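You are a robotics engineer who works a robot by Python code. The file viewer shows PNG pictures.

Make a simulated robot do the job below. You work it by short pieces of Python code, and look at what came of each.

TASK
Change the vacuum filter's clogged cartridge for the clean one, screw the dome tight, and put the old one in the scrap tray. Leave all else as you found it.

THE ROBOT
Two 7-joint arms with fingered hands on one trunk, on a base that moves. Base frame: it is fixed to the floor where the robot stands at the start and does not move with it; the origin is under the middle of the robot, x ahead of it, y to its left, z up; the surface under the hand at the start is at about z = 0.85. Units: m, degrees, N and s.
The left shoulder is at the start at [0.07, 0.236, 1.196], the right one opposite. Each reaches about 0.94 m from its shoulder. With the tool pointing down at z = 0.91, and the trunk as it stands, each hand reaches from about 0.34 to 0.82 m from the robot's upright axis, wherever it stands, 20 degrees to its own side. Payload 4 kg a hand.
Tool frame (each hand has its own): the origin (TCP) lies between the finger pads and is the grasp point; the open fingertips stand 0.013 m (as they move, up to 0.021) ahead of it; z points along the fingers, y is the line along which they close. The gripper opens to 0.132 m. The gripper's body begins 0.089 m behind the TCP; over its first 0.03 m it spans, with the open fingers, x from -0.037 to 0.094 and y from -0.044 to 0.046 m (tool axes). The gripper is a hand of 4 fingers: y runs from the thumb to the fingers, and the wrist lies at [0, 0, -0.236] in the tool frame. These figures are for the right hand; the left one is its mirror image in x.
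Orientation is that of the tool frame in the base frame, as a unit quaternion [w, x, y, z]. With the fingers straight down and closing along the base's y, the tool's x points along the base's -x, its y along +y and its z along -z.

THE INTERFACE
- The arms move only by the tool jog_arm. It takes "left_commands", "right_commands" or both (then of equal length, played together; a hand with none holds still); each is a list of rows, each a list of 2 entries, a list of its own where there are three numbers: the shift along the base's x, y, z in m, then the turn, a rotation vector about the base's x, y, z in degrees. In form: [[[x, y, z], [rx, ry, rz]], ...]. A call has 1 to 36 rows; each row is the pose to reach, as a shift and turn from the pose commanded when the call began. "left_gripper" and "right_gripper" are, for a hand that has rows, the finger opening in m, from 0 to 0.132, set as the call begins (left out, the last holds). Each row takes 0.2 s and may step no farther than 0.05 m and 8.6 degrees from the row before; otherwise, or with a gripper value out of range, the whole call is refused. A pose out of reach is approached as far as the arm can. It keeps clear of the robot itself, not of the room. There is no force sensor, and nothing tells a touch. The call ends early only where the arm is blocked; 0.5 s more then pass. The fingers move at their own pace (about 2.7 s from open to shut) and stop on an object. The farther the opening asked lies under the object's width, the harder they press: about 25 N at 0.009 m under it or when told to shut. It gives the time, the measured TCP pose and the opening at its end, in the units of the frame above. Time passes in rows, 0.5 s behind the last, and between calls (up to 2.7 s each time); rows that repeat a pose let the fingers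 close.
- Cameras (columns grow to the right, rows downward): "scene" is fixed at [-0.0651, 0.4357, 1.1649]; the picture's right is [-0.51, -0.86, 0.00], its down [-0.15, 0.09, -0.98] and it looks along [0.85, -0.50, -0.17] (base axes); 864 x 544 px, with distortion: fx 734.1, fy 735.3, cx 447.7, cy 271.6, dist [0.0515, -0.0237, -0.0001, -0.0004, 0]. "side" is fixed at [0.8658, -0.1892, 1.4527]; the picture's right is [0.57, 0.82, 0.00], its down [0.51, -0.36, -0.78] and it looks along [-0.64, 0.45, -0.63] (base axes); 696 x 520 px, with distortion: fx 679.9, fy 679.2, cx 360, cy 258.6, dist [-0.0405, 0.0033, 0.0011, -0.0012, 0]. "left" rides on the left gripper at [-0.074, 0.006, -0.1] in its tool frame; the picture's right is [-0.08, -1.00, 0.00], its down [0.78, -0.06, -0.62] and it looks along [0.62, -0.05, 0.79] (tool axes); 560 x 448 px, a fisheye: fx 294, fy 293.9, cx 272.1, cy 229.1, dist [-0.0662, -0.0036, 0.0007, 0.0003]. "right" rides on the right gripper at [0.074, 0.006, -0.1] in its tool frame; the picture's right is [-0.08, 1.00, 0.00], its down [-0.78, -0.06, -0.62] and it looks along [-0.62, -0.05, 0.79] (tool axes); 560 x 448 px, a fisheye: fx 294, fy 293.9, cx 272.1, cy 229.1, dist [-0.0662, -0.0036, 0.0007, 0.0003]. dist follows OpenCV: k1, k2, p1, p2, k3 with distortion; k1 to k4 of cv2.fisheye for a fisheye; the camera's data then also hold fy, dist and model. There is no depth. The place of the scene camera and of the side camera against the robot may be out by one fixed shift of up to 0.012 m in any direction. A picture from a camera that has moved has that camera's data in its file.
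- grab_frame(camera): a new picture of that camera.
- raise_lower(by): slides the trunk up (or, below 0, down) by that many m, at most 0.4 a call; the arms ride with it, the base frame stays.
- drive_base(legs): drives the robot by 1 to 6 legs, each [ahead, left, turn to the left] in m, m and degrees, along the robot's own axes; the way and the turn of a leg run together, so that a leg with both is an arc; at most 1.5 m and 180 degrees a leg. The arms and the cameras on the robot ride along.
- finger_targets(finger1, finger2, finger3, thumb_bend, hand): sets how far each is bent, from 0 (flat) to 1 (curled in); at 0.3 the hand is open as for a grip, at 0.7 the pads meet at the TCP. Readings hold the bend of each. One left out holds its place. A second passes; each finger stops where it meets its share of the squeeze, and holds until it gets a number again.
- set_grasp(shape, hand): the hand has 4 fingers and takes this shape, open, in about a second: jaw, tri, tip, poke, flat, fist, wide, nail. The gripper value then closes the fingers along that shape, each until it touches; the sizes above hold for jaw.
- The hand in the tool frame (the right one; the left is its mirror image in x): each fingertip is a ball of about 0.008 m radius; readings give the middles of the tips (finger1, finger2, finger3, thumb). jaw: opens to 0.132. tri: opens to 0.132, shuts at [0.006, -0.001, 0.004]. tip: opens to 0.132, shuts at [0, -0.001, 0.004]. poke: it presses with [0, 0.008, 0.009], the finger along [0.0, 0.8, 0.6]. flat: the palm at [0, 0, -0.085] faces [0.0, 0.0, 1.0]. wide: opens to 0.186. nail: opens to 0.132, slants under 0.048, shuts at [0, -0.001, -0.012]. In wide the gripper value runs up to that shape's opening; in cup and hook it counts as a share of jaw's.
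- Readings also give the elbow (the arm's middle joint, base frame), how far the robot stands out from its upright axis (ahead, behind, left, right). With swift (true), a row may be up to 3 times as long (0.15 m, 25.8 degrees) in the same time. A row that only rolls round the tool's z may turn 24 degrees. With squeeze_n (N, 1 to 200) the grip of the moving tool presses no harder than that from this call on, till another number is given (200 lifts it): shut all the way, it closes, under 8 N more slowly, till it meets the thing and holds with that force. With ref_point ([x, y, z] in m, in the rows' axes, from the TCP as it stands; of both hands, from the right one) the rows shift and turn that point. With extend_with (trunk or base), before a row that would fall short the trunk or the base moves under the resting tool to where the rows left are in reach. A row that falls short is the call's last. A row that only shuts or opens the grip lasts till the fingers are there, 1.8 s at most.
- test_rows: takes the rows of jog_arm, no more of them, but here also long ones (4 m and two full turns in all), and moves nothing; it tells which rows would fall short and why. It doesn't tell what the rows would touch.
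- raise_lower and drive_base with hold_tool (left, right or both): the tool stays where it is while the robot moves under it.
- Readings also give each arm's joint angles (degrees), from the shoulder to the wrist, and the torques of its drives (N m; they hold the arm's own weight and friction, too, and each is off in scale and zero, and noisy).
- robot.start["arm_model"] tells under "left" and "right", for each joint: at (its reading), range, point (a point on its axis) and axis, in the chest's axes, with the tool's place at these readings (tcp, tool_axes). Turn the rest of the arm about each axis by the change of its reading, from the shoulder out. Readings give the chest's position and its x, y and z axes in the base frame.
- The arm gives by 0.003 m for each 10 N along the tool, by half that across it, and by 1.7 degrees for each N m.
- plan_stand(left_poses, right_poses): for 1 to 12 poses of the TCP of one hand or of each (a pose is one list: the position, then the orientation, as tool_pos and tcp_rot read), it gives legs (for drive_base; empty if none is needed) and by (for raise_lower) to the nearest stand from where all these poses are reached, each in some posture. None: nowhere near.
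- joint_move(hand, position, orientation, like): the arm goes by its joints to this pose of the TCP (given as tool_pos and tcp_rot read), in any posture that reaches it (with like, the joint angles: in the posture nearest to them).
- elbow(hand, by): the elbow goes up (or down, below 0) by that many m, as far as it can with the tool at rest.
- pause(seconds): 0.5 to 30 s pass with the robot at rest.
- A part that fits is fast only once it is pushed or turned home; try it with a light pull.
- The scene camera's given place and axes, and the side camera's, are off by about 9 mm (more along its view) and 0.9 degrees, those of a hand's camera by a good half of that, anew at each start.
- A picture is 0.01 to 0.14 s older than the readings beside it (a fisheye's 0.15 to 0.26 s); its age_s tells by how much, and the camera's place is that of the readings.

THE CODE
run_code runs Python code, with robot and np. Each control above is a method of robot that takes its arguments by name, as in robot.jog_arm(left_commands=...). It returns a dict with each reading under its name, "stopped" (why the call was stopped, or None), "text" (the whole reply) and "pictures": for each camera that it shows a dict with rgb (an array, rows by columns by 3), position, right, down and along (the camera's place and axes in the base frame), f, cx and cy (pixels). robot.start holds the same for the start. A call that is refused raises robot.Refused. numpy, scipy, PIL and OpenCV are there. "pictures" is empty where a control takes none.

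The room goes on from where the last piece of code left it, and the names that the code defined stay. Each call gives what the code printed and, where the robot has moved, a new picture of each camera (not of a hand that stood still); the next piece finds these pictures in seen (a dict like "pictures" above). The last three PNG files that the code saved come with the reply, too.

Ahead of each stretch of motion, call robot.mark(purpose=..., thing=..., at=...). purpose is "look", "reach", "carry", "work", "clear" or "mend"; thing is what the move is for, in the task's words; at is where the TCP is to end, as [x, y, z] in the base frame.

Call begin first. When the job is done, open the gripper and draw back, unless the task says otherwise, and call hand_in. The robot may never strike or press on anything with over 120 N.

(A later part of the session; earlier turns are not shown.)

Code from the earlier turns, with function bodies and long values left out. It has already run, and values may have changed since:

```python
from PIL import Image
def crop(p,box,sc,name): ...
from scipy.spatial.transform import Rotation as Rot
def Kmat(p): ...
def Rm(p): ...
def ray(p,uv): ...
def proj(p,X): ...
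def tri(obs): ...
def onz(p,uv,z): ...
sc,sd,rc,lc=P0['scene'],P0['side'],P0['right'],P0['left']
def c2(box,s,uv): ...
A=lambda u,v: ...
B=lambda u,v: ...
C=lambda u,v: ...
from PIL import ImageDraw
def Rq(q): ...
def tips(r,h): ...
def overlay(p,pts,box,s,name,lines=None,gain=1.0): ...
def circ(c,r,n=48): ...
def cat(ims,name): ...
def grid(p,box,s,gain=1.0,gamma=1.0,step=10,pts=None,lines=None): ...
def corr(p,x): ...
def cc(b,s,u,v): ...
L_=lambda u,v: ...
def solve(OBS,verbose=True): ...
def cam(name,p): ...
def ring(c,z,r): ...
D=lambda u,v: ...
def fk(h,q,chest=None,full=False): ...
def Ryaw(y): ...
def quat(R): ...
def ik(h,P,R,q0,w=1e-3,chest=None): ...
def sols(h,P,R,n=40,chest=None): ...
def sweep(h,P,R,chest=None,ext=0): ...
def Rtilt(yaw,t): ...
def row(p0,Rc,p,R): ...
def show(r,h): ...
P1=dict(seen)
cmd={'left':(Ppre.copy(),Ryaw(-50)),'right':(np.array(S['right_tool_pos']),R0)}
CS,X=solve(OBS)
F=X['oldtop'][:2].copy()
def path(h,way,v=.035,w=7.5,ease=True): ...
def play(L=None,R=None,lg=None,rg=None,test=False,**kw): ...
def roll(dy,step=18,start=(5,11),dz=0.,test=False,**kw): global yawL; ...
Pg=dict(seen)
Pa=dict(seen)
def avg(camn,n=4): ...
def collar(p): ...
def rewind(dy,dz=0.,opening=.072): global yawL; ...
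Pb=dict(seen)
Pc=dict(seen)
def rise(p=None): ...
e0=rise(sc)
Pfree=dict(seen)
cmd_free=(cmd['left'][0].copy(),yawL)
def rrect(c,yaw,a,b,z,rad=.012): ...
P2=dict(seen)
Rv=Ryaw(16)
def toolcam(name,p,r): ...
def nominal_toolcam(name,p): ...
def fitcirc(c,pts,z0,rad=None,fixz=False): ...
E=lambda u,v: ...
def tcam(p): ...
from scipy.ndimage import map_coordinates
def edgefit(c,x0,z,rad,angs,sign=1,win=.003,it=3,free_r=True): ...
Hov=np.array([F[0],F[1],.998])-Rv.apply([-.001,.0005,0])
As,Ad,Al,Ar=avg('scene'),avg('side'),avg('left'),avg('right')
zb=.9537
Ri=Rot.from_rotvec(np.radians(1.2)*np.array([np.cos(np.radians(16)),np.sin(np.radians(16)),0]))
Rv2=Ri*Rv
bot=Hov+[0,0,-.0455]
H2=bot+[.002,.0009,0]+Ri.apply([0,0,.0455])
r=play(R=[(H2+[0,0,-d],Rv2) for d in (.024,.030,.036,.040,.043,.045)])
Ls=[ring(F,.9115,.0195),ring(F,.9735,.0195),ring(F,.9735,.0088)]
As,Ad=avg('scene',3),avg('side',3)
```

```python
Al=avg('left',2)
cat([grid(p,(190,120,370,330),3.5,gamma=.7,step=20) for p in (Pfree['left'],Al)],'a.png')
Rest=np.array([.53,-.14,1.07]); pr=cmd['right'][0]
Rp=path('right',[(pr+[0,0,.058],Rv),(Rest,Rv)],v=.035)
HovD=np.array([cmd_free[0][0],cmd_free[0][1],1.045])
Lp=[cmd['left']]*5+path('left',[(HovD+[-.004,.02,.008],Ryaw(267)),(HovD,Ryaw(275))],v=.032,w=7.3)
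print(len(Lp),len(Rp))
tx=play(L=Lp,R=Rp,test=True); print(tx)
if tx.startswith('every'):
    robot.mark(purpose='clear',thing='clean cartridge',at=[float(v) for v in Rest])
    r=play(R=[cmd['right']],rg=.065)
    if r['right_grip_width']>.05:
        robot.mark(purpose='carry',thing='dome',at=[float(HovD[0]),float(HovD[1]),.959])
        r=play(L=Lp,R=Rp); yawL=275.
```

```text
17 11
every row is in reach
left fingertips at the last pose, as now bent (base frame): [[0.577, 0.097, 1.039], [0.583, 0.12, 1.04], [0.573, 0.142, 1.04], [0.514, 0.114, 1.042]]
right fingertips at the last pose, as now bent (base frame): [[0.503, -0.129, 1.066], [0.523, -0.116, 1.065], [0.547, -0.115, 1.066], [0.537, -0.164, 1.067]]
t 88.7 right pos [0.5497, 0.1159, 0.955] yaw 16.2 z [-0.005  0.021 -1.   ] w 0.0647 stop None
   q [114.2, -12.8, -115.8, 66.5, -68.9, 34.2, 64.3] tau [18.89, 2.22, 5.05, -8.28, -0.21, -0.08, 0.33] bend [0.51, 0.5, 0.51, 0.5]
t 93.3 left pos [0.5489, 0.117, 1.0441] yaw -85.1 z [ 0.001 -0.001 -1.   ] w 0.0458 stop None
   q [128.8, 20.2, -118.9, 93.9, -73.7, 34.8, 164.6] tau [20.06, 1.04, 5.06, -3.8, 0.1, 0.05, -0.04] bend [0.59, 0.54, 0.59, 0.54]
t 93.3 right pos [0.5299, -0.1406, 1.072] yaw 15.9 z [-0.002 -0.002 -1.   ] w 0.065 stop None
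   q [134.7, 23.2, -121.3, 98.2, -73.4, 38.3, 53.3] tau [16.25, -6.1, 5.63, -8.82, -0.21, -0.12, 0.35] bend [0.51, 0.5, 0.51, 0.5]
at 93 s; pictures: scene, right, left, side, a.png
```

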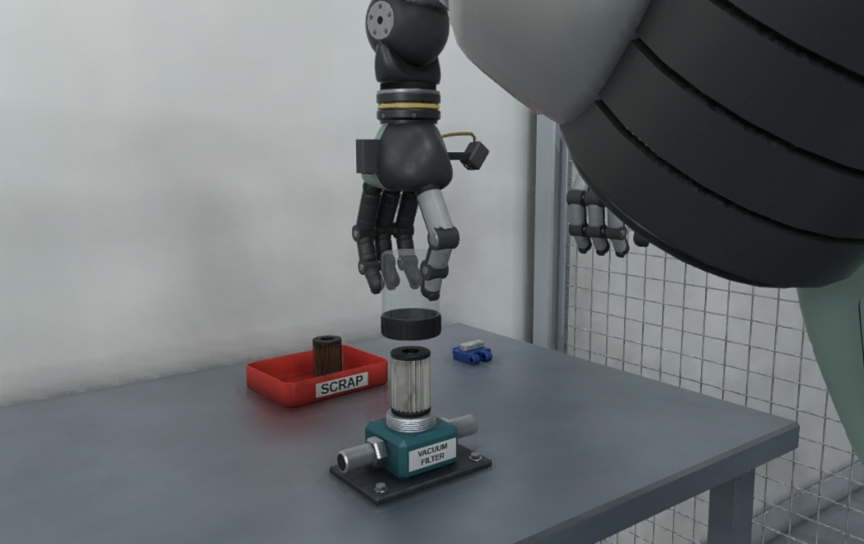

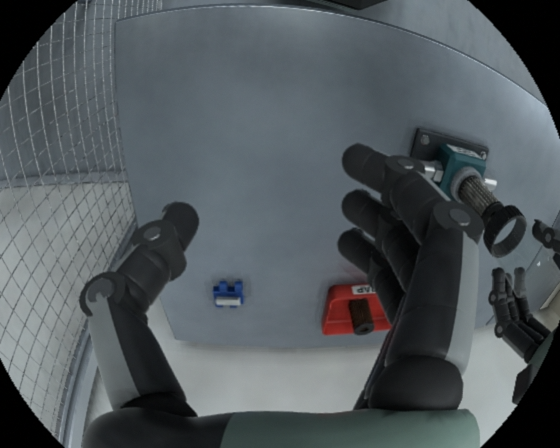

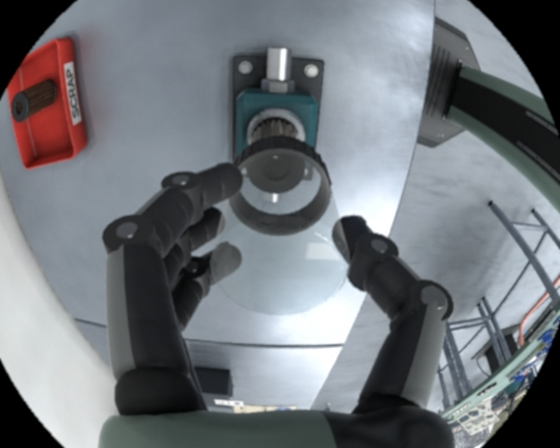

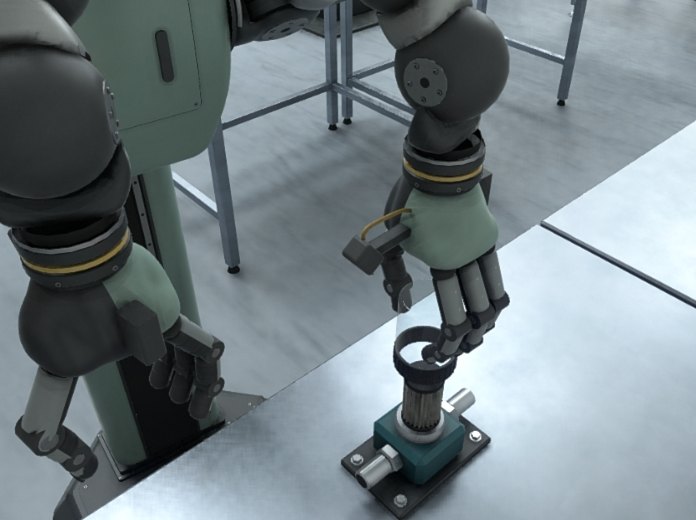

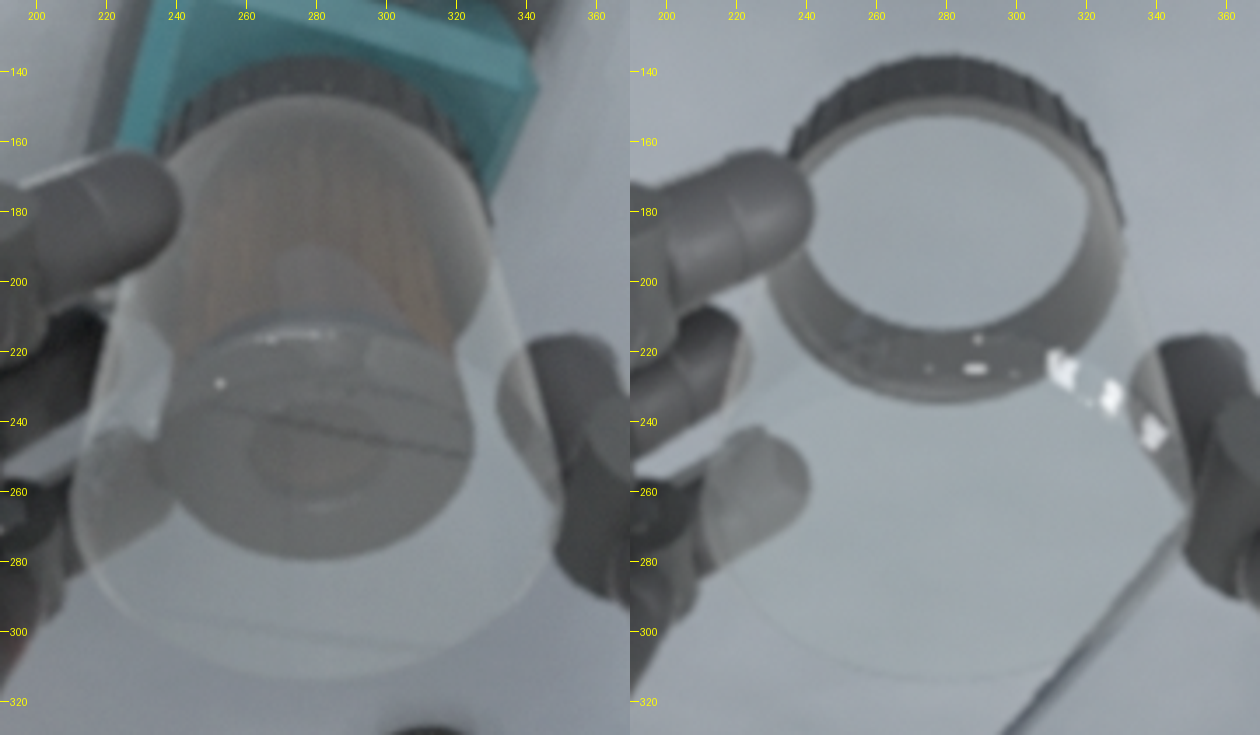

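```python
As,Ad=avg('scene',3),avg('side',3)
zb=cmd['left'][0][2]-.0525
Ls=[ring(F,zb,.030),ring(F,zb+.018,.030),ring(F,.9735,.0195),ring(F,.9115,.0195)]
cat([grid(cam('scene',As),(370,290,455,435),7,gamma=.7,lines=Ls),grid(cam('side',Ad),(382,312,467,450),7,gamma=.7,lines=Ls)],'a.png')
```

```text
at 93 s; pictures: a.png
```

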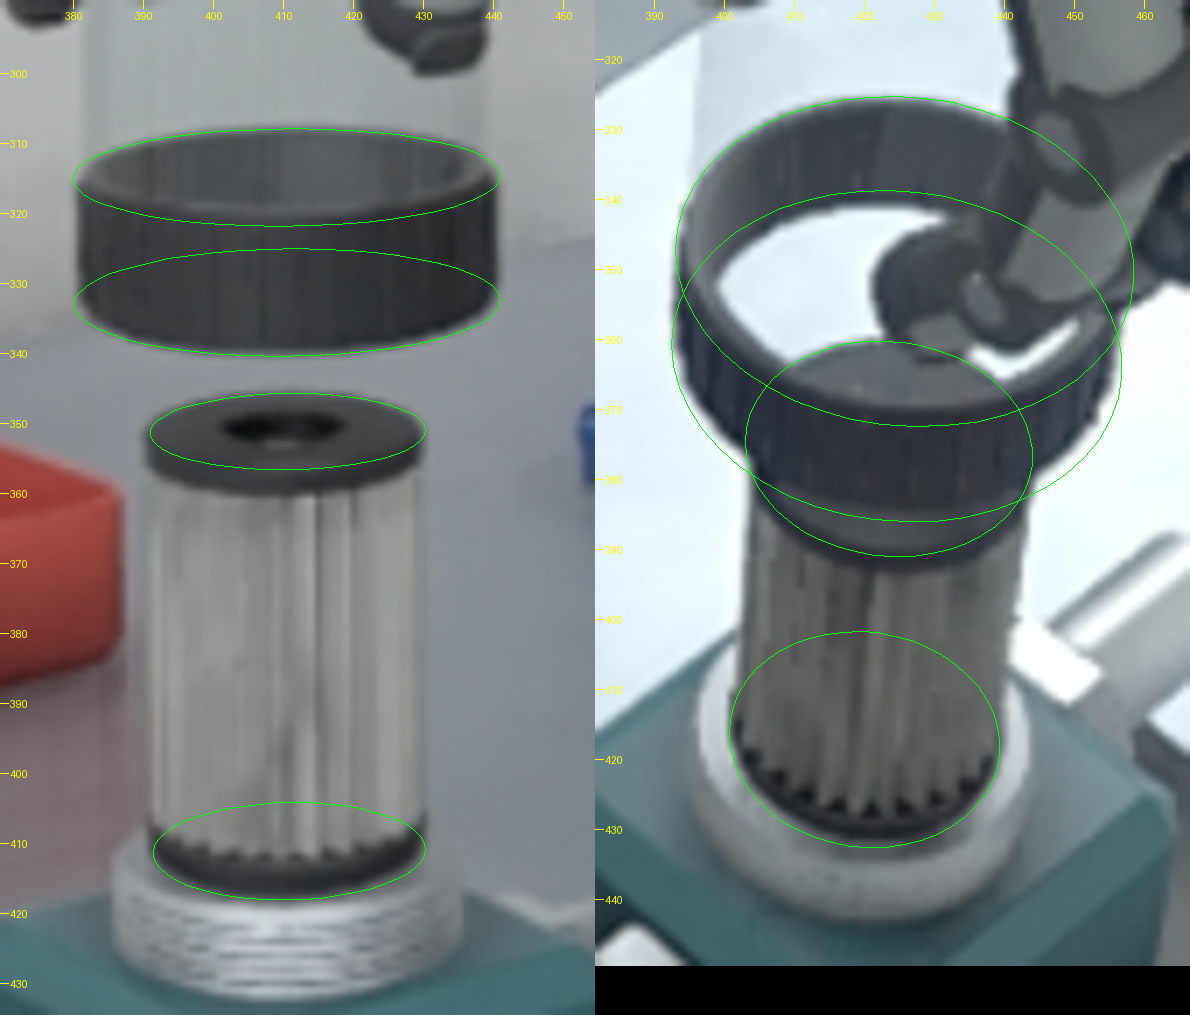

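```python
b=HovD.copy()
Lp=[(np.array([b[0],b[1],z]),Ryaw(275)) for z in (1.036,1.02,1.002,.986,.974,.967,.963,.960,.958)]
r=play(L=Lp); print(r['left_fingertips'])
print('rise mm',(e0-rise())*1.07)
```

```text
t 95.2 left pos [0.5492, 0.1178, 0.9589] yaw -85.1 z [ 0.004 -0.004 -1.   ] w 0.0459 stop None
   q [120.3, 21.4, -120.5, 97.5, -67.6, 24.9, 168.6] tau [17.23, -0.64, 4.85, -0.75, 0.14, 0.57, 0.02] bend [0.59, 0.54, 0.59, 0.54]
[[-0.0223, 0.0261, 0.0046], [-0.0003, 0.0346, 0.0044], [0.0228, 0.0257, 0.0045], [0.0003, -0.035, 0.0023]]
rise mm 7.429250398958787
at 95 s; pictures: scene, left, side
```

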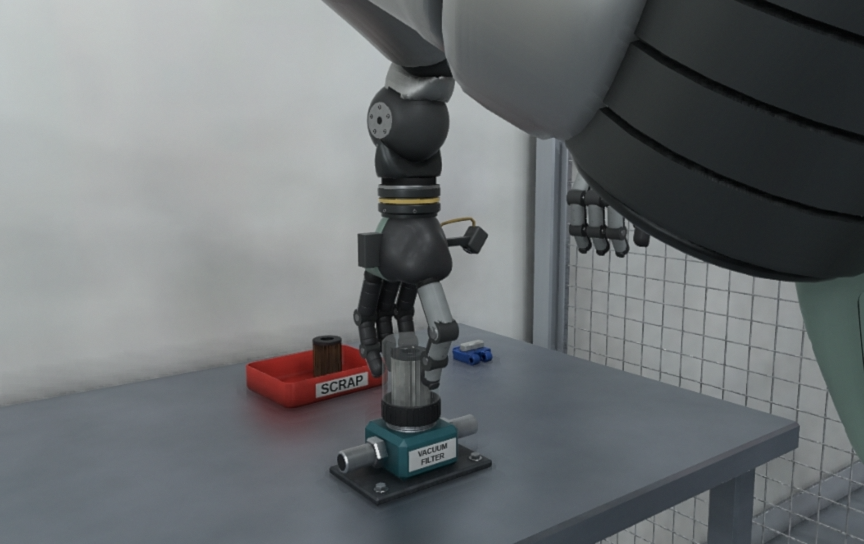

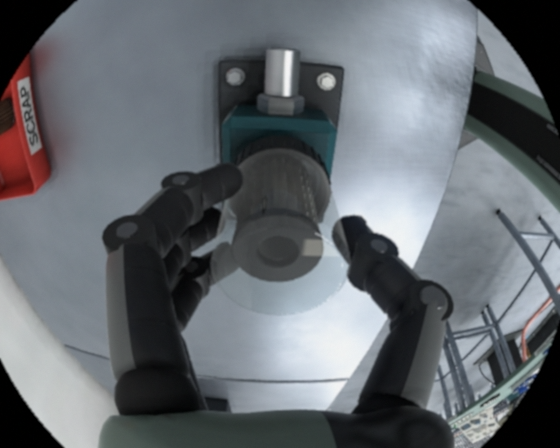

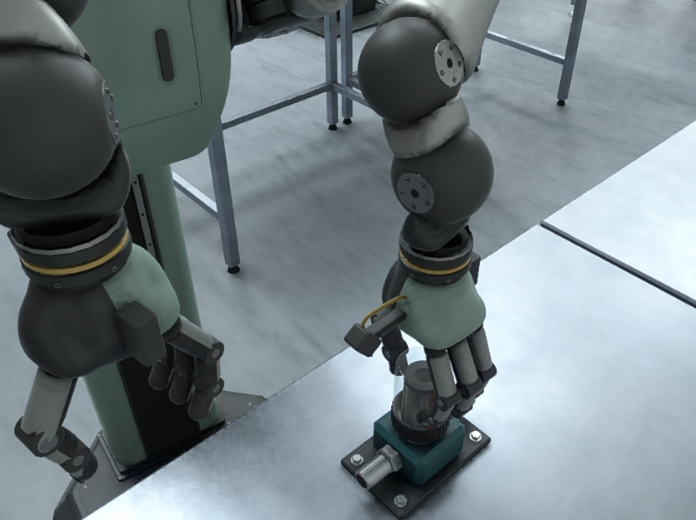

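```python
robot.mark(purpose='work',thing='dome',at=[float(b[0]),float(b[1]),.952])
r=roll(-330,step=20,start=(5,10,15),dz=-.0023)
print('rise mm',(e0-rise())*1.07)
```

```text
t 99.4 left pos [0.5485, 0.1178, 0.9565] yaw -55.0 z [ 0.004  0.003 -1.   ] w 0.0462 stop None
   q [127.2, 16.7, -132.1, 99.0, -55.3, 30.1, -156.5] tau [17.53, -0.78, 3.54, -2.27, 0.37, 0.29, -0.03] bend [0.59, 0.54, 0.6, 0.54]
   cmd yaw -55.0 cmd z 0.9557 [[-0.0223, 0.0261, 0.0046], [-0.0003, 0.0346, 0.0044], [0.0228, 0.0257, 0.0045], [0.0003, -0.035, 0.0023]]
rise mm 5.493276124415294
at 99 s; pictures: scene, left, side
```

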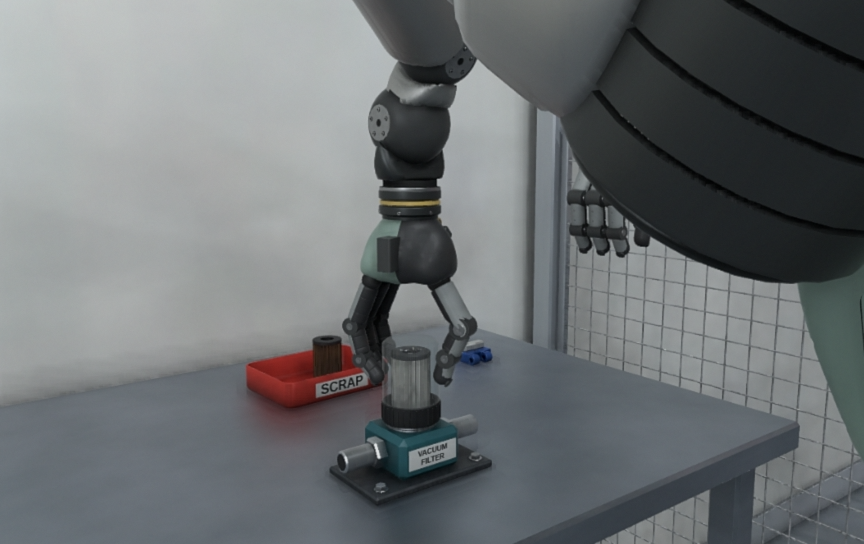

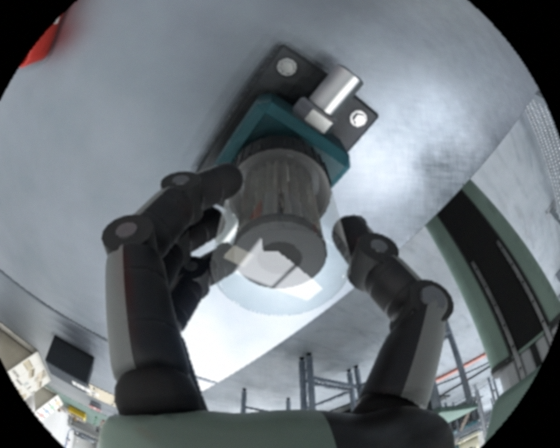

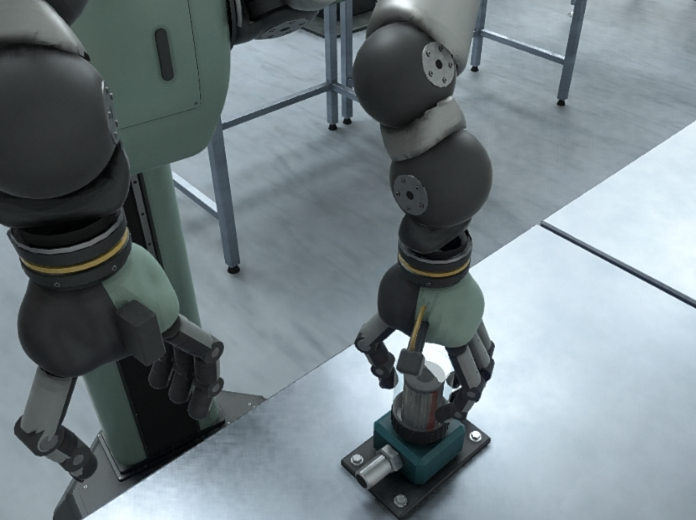

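```python
r=rewind(330,dz=0)
r=play(L=[cmd['left']]*2,lg=0.0); print(r['left_fingertips'])
r=roll(-330,step=20,start=(6,13),dz=-.0027)
print('rise mm',(e0-rise())*1.07)
```

```text
t 104.3 left pos [0.5501, 0.1182, 0.9543] yaw -84.7 z [-0.004 -0.002 -1.   ] w 0.0719 stop None
   q [114.4, 23.1, -112.9, 95.2, -75.1, 21.2, 165.6] tau [21.56, 0.68, 5.96, -1.85, 0.07, 0.01, 0.03] bend [0.48, 0.48, 0.48, 0.49]
   cmd yaw 275.0 cmd z 0.9557
t 106.0 left pos [0.5504, 0.118, 0.9563] yaw -85.1 z [-0.003 -0.003 -1.   ] w 0.049 stop None
   q [114.5, 23.1, -112.9, 95.2, -75.1, 21.2, 165.4] tau [20.83, -0.2, 5.34, -1.4, -0.02, 0.45, 0.03] bend [0.59, 0.54, 0.59, 0.53]
[[-0.0223, 0.027, 0.0048], [-0.0002, 0.0347, 0.0053], [0.0228, 0.0253, 0.0058], [-0.0001, -0.0378, 0.0036]]
t 110.2 left pos [0.5493, 0.1179, 0.9538] yaw -54.9 z [ 0.002 -0.001 -1.   ] w 0.0464 stop None
   q [125.6, 17.6, -130.1, 98.7, -57.5, 29.0, -157.4] tau [20.12, -0.31, 4.91, -2.54, 0.24, 0.51, 0.0] bend [0.59, 0.54, 0.6, 0.54]
   cmd yaw -55.0 cmd z 0.9530 [[-0.0227, 0.0263, 0.0059], [0.0001, 0.0338, 0.0054], [0.0232, 0.0253, 0.0049], [0.0002, -0.0348, 0.0029]]
rise mm 3.7062096190129576
at 110 s; pictures: scene, left, side
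```

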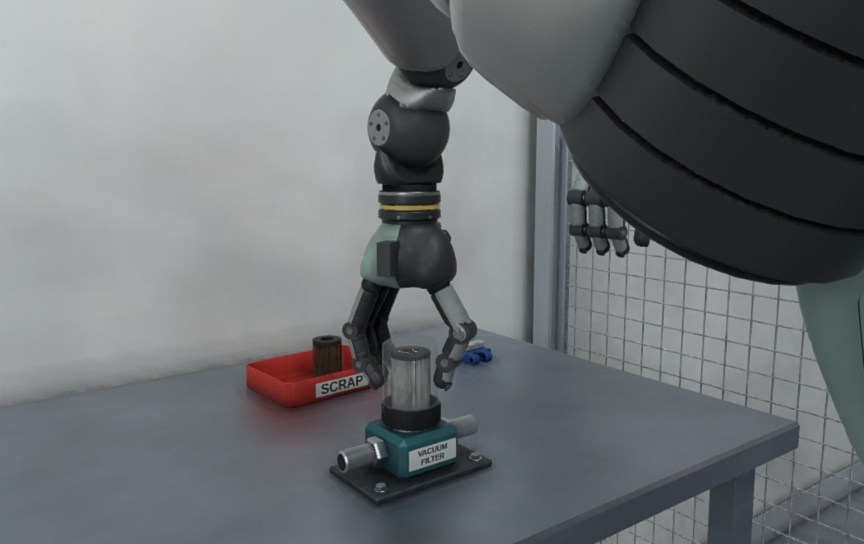

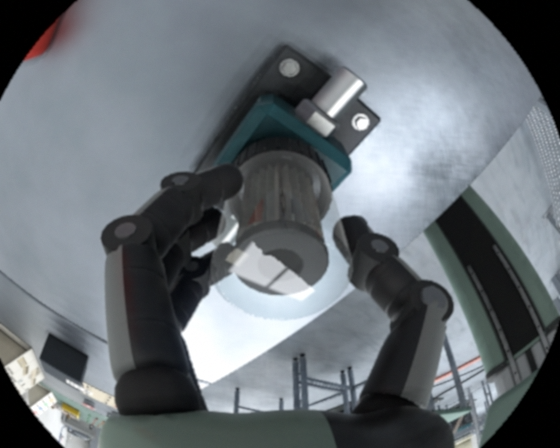

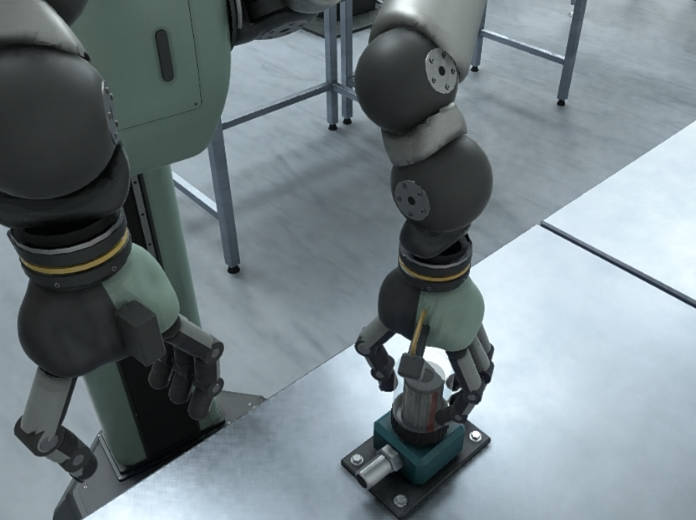

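```python
r=rewind(330,dz=0.0005)
r=play(L=[cmd['left']]*2,lg=0.0); print(r['left_fingertips'])
r=roll(-330,step=20,start=(6,13),dz=-.0022)
print('rise mm',(e0-rise())*1.07)
```

```text
t 115.1 left pos [0.5492, 0.1176, 0.9541] yaw -84.8 z [ 0.003  0.003 -1.   ] w 0.0728 stop None
   q [115.6, 22.7, -114.5, 95.9, -73.6, 21.6, 166.5] tau [20.32, 0.05, 6.11, -2.21, 0.09, 0.03, -0.1] bend [0.48, 0.48, 0.48, 0.48]
   cmd yaw 275.0 cmd z 0.9535
t 116.8 left pos [0.5505, 0.1169, 0.9534] yaw -84.9 z [ 0.004 -0.001 -1.   ] w 0.0487 stop None
   q [115.6, 22.8, -114.5, 95.9, -73.4, 21.5, 166.4] tau [20.4, -0.82, 5.62, -1.19, -0.02, 0.4, 0.03] bend [0.59, 0.53, 0.59, 0.53]
[[-0.0225, 0.0273, 0.006], [-0.0003, 0.0348, 0.0049], [0.0225, 0.0255, 0.0059], [0.0004, -0.0384, 0.0034]]
t 121.1 left pos [0.5501, 0.1177, 0.9514] yaw -55.4 z [ 0.001  0.002 -1.   ] w 0.0464 stop None
   q [127.1, 16.5, -132.6, 99.3, -54.5, 29.8, -156.5] tau [18.93, -0.47, 3.98, -1.44, -0.13, 0.96, -0.12] bend [0.59, 0.54, 0.59, 0.54]
   cmd yaw -55.0 cmd z 0.9513 [[-0.0235, 0.026, 0.0053], [0.0, 0.0336, 0.005], [0.0233, 0.0259, 0.0042], [0.0, -0.0351, 0.0025]]
rise mm 2.0149532958118477
at 121 s; pictures: scene, side
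```

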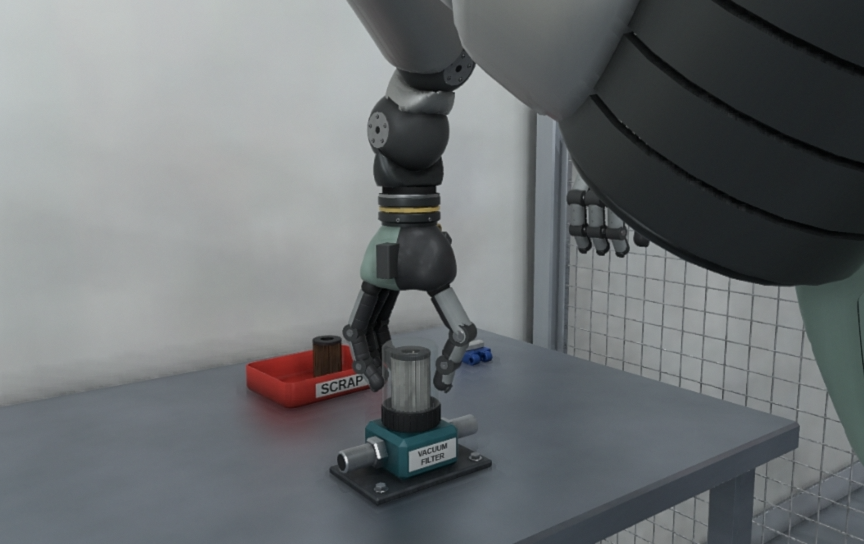

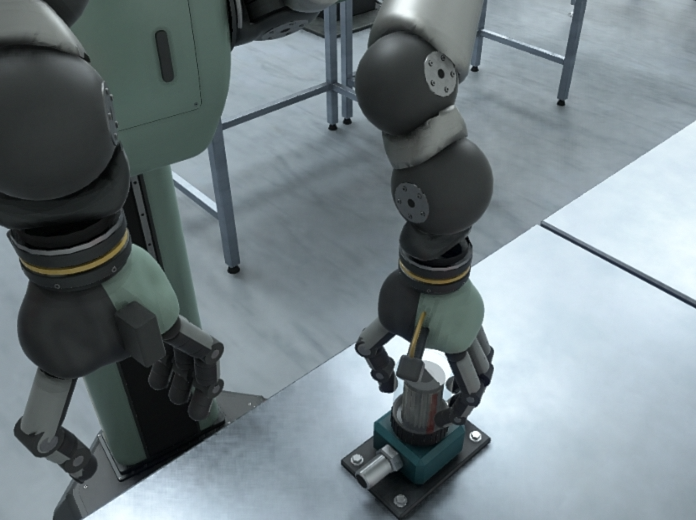

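```python
r=rewind(330,dz=0.0)
r=play(L=[cmd['left']]*2,lg=0.0); print(r['left_fingertips'])
r=roll(-220,step=18,start=(6,13),dz=-.0014)
print('rise mm',(e0-rise(avg('scene',3)))*1.07)
```

```text
t 126.0 left pos [0.5484, 0.1182, 0.9504] yaw -85.0 z [ 0.001  0.007 -1.   ] w 0.0724 stop None
   q [115.3, 22.6, -114.5, 95.8, -73.7, 21.5, 166.3] tau [20.87, 0.49, 6.09, -1.76, 0.15, -0.05, -0.05] bend [0.48, 0.48, 0.48, 0.48]
   cmd yaw 275.0 cmd z 0.9513
t 127.7 left pos [0.5489, 0.1183, 0.9499] yaw -85.2 z [ 0.001  0.004 -1.   ] w 0.0488 stop None
   q [115.3, 22.6, -114.5, 95.8, -73.6, 21.5, 166.0] tau [20.5, 0.03, 6.13, -1.87, 0.11, 0.04, 0.03] bend [0.58, 0.53, 0.58, 0.54]
[[-0.0224, 0.0268, 0.0055], [-0.0009, 0.0361, 0.005], [0.0234, 0.0278, 0.0055], [0.0007, -0.0354, 0.0028]]
t 131.0 left pos [0.5456, 0.107, 0.9517] yaw 55.5 z [-0.008 -0.011 -1.   ] w 0.0414 stop None
   q [122.9, 18.5, -126.6, 97.9, -60.3, 28.1, -47.8] tau [22.81, 6.17, -1.23, -5.24, -3.41, -2.72, -0.73] bend [0.54, 0.54, 0.71, 0.57]
   cmd yaw 55.0 cmd z 0.9499 [[-0.0228, 0.0337, 0.007], [-0.0006, 0.0347, 0.0058], [0.0231, 0.0082, 0.0014], [0.0, -0.0306, 0.0034]]
rise mm 1.7697762360758276
at 131 s; pictures: scene, left, side
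```

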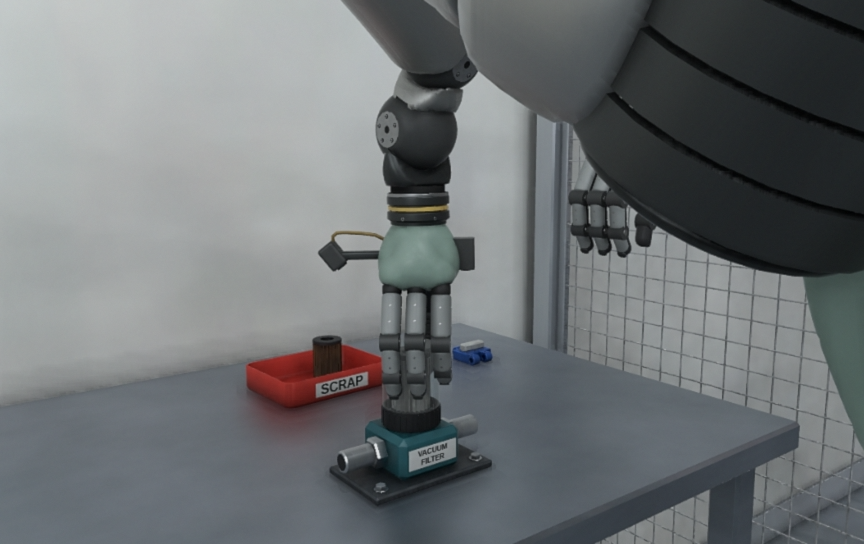

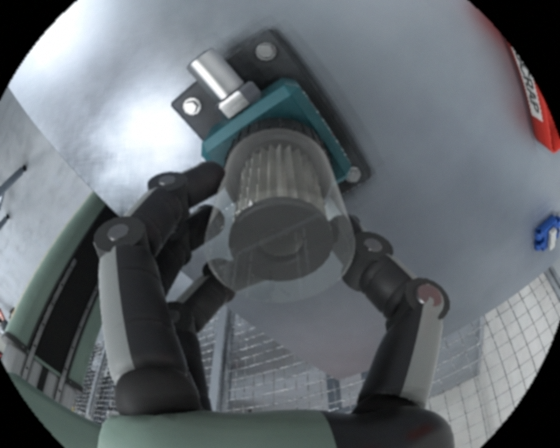

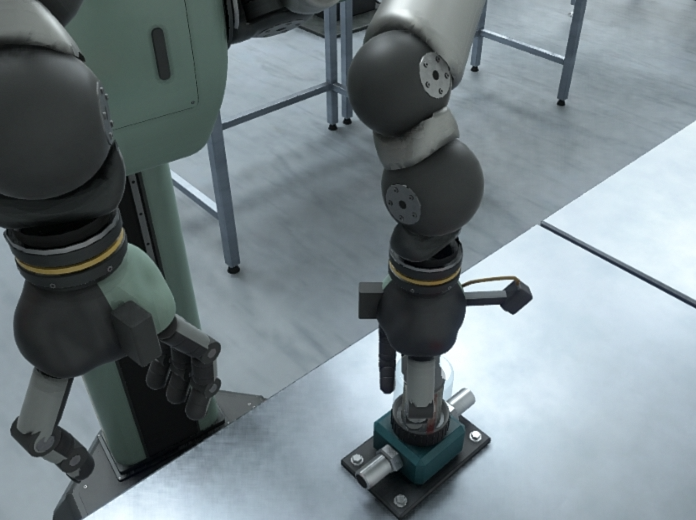

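```python
print(r['text'])
As,Ad=avg('scene',4),avg('side',4)
for nm,p in(('start',sc),('grip',Pg['scene']),('130',Pa['scene']),('330',Pb['scene']),('now',As)):
    c=collar(p); print(nm,'bottom',np.round(c[22:32,1]),'top',np.round(c[3:13,0]))
cat([grid(p,(375,385,450,445),7,gamma=.55) for p in (sc,As)],'a.png')
cat([grid(p,(380,395,460,455),7,gamma=.55) for p in (sd,Ad)],'c.png')
```

```text
time: 131.0
left_tool_pos: [0.5456, 0.107, 0.9517]
left_tcp_rot: [-0.006, -0.466, 0.885, -0.003]
left_grip_width: 0.0414
left_shape: jaw
left_bend: [0.54, 0.54, 0.71, 0.57]
left_fingertips: [[-0.0228, 0.0337, 0.007], [-0.0006, 0.0347, 0.0058], [0.0231, 0.0082, 0.0014], [0.0, -0.0306, 0.0034]]
left_joint angles: [122.9, 18.5, -126.6, 97.9, -60.3, 28.1, -47.8]
left_joint torques: [22.81, 6.17, -1.23, -5.24, -3.41, -2.72, -0.73]
left_elbow: [0.3618, 0.3198, 1.3638]
right_tool_pos: [0.53, -0.1424, 1.0711]
right_tcp_rot: [0.0, -0.138, 0.99, 0.0]
right_grip_width: 0.065
right_shape: jaw
right_bend: [0.51, 0.5, 0.51, 0.5]
right_fingertips: [[0.0227, 0.0404, 0.0046], [0.0004, 0.0407, 0.0049], [-0.0236, 0.0397, 0.0049], [0.0004, -0.041, 0.0038]]
right_joint angles: [134.3, 23.1, -121.4, 98.1, -73.2, 38.1, 53.4]
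right_joint torques: [16.75, -5.14, 5.38, -9.07, -0.22, -0.11, 0.3]
right_elbow: [0.319, -0.347, 1.4147]
left joints allow a turn about the tool's z of: [130.0, -230.0]
trunk travel left (down, up): [-0.675, 0.265]
robot x, y, heading: [-0.0005, 0.0003, 0.1]
stands out: [0.611, 0.288, 0.396, 0.429]
chest position: [0.0041, -0.0036, 1.196]
chest axes: [[1.0, 0.0001, -0.0028], [-0.0001, 1.0, 0.0026], [0.0028, -0.0026, 1.0]]
start bottom [25. 25. 24. 23. 22. 24. 37. 47. 54. 59.] top [52. 52. 51. 49. 48. 46. 35. 27. 26. 26.]
grip bottom [26. 25. 24. 24. 23. 25. 36. 47. 54. 60.] top [54. 54. 52. 50. 48. 48. 35. 28. 27. 27.]
130 bottom [24. 25. 25. 24. 24. 28. 38. 42. 48. 55.] top [50. 50. 49. 48. 46. 35. 27. 26. 26. 25.]
330 bottom [25. 25. 24. 26. 40. 41. 39. 43. 50. 57.] top [51. 50. 51. 50. 40. 29. 28. 26. 26. 26.]
now bottom [25. 24. 23. 23. 22. 24. 34. 43. 50. 56.] top [71. 71. 71. 63. 52. 43. 31. 27. 26. 26.]
at 131 s; pictures: a.png, c.png
```

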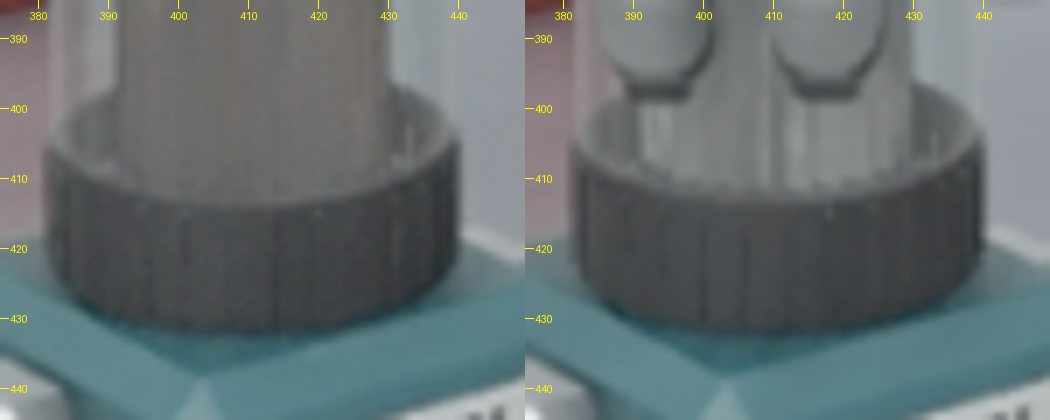

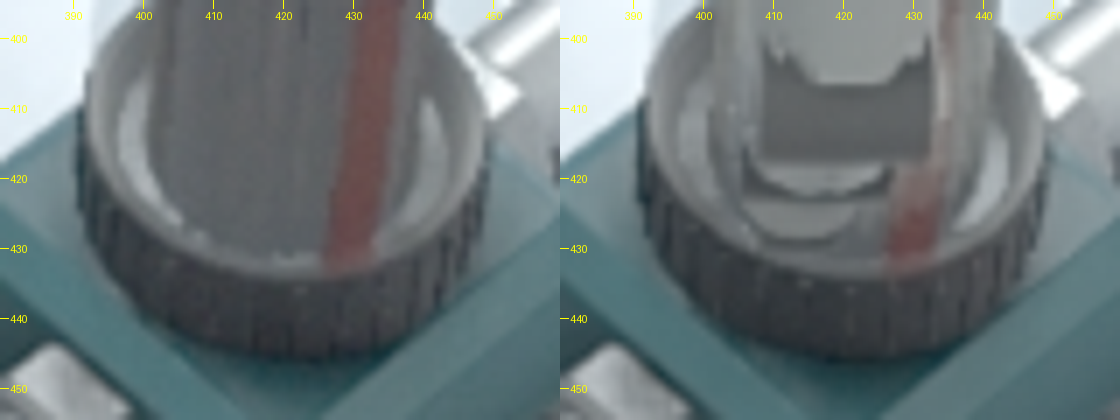

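```python
sC=cam('scene',sc); dC=cam('side',sd)
def prof(p,c,z0,rad,angs,zs):
    im=p['rgb'].astype(np.float32); out=[]
    for z in zs:
        P=np.c_[F[0]+rad*np.cos(np.radians(angs)),F[1]+rad*np.sin(np.radians(angs)),np.full(len(angs),z0+z/1000)]
        uv=proj(c,P); out.append([map_coordinates(im[:,:,k],[uv[:,1],uv[:,0]],order=3,mode='nearest').mean() for k in range(3)])
    return np.array(out)
zs=np.arange(-5,5.1,.25)
import matplotlib; matplotlib.use('Agg'); import matplotlib.pyplot as plt
fig,ax=plt.subplots(2,3,figsize=(18,11))
for nm,ps,pd in(('start',sc,sd),('hover',P1['scene'],P1['side']),('grip',Pg['scene'],Pg['side']),('130',Pa['scene'],Pa['side']),('330',Pc['scene'],Pc['side']),('now',As,Ad)):
    a=prof(ps,sC,.9005,.030,np.arange(110,195,2.),zs); ax[0,0].plot(zs,(a[:,1]-a[:,0])/(a[:,1]+a[:,0]),label=nm); ax[0,0].set_title('scene bottom chroma')
    a=prof(ps,sC,.9185,.030,np.r_[np.arange(80,105,1.),np.arange(200,225,1.)],zs); ax[0,1].plot(zs,a.mean(1),label=nm); ax[0,1].set_title('scene top sides')
    a=prof(ps,sC,.9185,.030,np.arange(130,175,1.),zs); ax[0,2].plot(zs,a.mean(1),label=nm); ax[0,2].set_title('scene top front')
    a=prof(pd,dC,.9005,.030,np.arange(-100,10,2.),zs); ax[1,0].plot(zs,(a[:,1]-a[:,0])/(a[:,1]+a[:,0]),label=nm); ax[1,0].set_title('side bottom chroma')
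    a=prof(pd,dC,.9185,.030,np.arange(-105,-70,1.),zs); ax[1,1].plot(zs,a.mean(1),label=nm); ax[1,1].set_title('side top left')
    a=prof(pd,dC,.9005,.030,np.arange(-100,-70,1.),zs); ax[1,2].plot(zs,a.mean(1),label=nm); ax[1,2].set_title('side bottom left')
for a in ax.ravel(): a.grid(); a.legend()
plt.tight_layout(); plt.savefig('a.png',dpi=85)
```

```text
Traceback (most recent call last):
  File "code55", line 10, in <module>
    import matplotlib; matplotlib.use('Agg'); import matplotlib.pyplot as plt
    ^^^^^^^^^^^^^^^^^
ModuleNotFoundError: No module named 'matplotlib'
at 131 s; pictures: none, as the robot has not moved
```

```python
cols=[(0,0,0),(120,120,120),(0,0,255),(0,160,0),(200,160,0),(255,0,0),(200,0,200)]
def plot(sets,title,W=520,H=420):
    im=Image.new('RGB',(W,H),'white'); d=ImageDraw.Draw(im); lo=min(min(y) for _,y in sets); hi=max(max(y) for _,y in sets)
    for z in range(-5,6): x=20+(z+5)*(W-40)/10; d.line([x,20,x,H-20],fill=(220,220,220)); d.text((x-4,H-15),str(z),fill=0)
    for i,(nm,y) in enumerate(sets):
        d.line([(20+(z+5)*(W-40)/10,H-20-(v-lo)/(hi-lo)*(H-40)) for z,v in zip(zs,y)],fill=cols[i],width=2); d.text((W-60,25+12*i),nm,fill=cols[i])
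    d.text((25,5),title,fill=0); return im
FR=[('start',sc,sd),('hover',P1['scene'],P1['side']),('grip',Pg['scene'],Pg['side']),('130',Pa['scene'],Pa['side']),('330',Pc['scene'],Pc['side']),('now',As,Ad)]
ch=lambda a:(a[:,1]-a[:,0])/(a[:,1]+a[:,0]); lum=lambda a:a.mean(1)
def panels(FR):
    cat([plot([(n,ch(prof(ps,sC,.9005,.030,np.arange(110,195,2.),zs))) for n,ps,pd in FR],'scene bottom chroma'),
     plot([(n,lum(prof(ps,sC,.9185,.030,np.r_[np.arange(80,105,1.),np.arange(200,225,1.)],zs))) for n,ps,pd in FR],'scene top sides'),
     plot([(n,lum(prof(ps,sC,.9185,.030,np.arange(130,175,1.),zs))) for n,ps,pd in FR],'scene top front')],'a.png')
    cat([plot([(n,ch(prof(pd,dC,.9005,.030,np.arange(-100,10,2.),zs))) for n,ps,pd in FR],'side bottom chroma'),
     plot([(n,lum(prof(pd,dC,.9185,.030,np.arange(-105,-70,1.),zs))) for n,ps,pd in FR],'side top left'),
     plot([(n,lum(prof(pd,dC,.9005,.030,np.arange(-100,-70,1.),zs))) for n,ps,pd in FR],'side bottom left')],'b.png')
panels(FR)
```

```text
at 131 s; pictures: a.png, b.png
```

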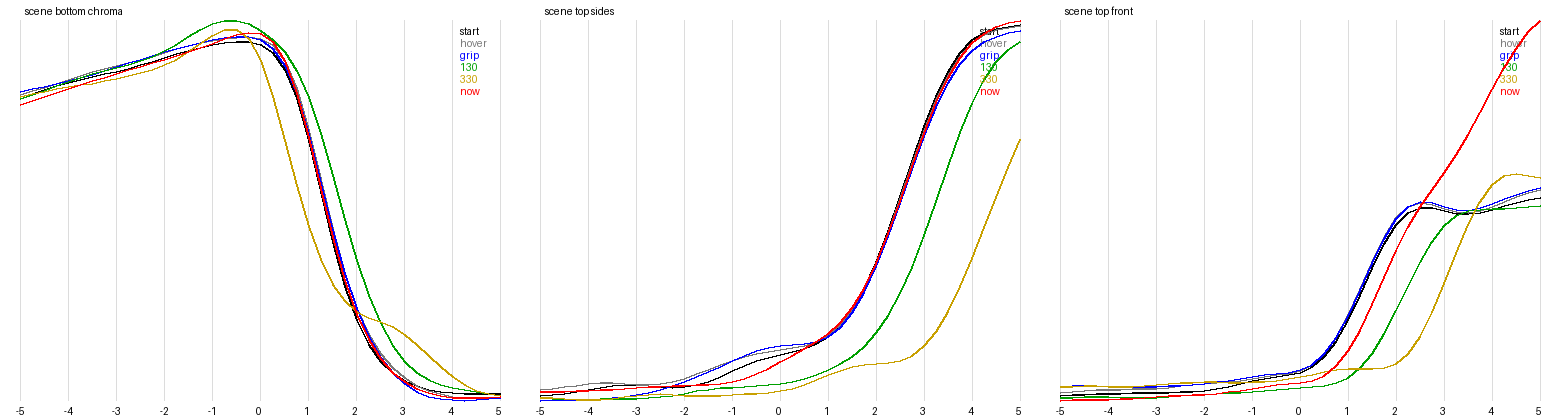

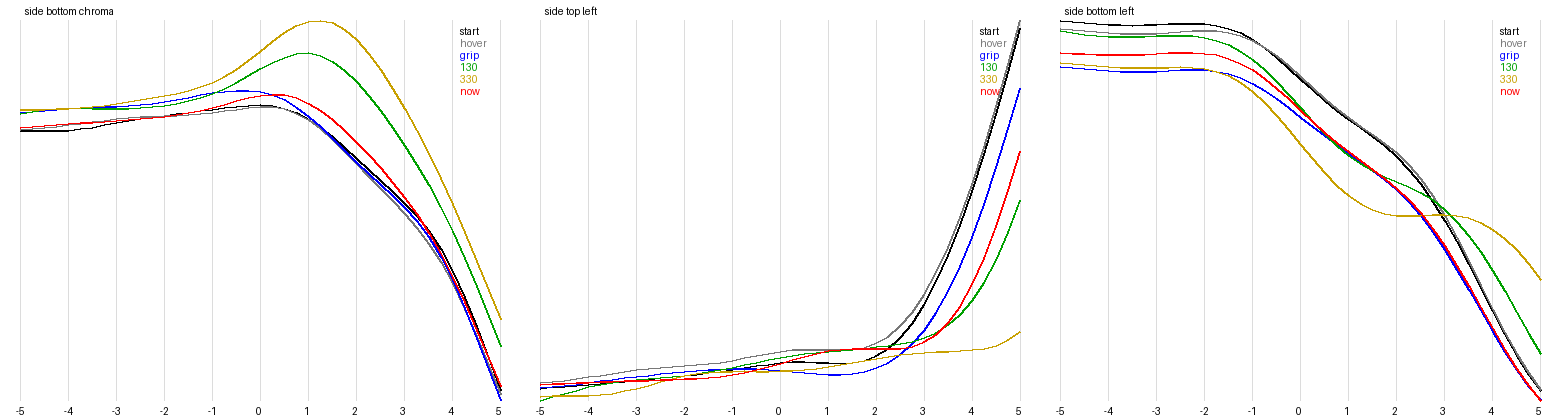

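```python
robot.mark(purpose='clear',thing='dome',at=[float(v) for v in cmd['left'][0]])
r=play(L=[cmd['left']],lg=.085)
As2,Ad2=avg('scene',4),avg('side',4)
panels([('start',sc,sd),('hover',P1['scene'],P1['side']),('grip',Pg['scene'],Pg['side']),('130',Pa['scene'],Pa['side']),('loaded',As,Ad),('open',As2,Ad2)])
cat([grid(p,(375,330,450,445),6,gamma=.6) for p in (sc,As2)],'c.png')
```

```text
t 132.9 left pos [0.5478, 0.1171, 0.9502] yaw 54.9 z [-0.006 -0.001 -1.   ] w 0.0871 stop None
   q [123.1, 18.8, -127.2, 98.0, -60.7, 27.5, -48.9] tau [20.26, 0.11, 4.77, -2.87, 0.03, 0.07, 0.04] bend [0.44, 0.43, 0.44, 0.44]
at 133 s; pictures: scene, left, side, a.png, b.png, c.png
```

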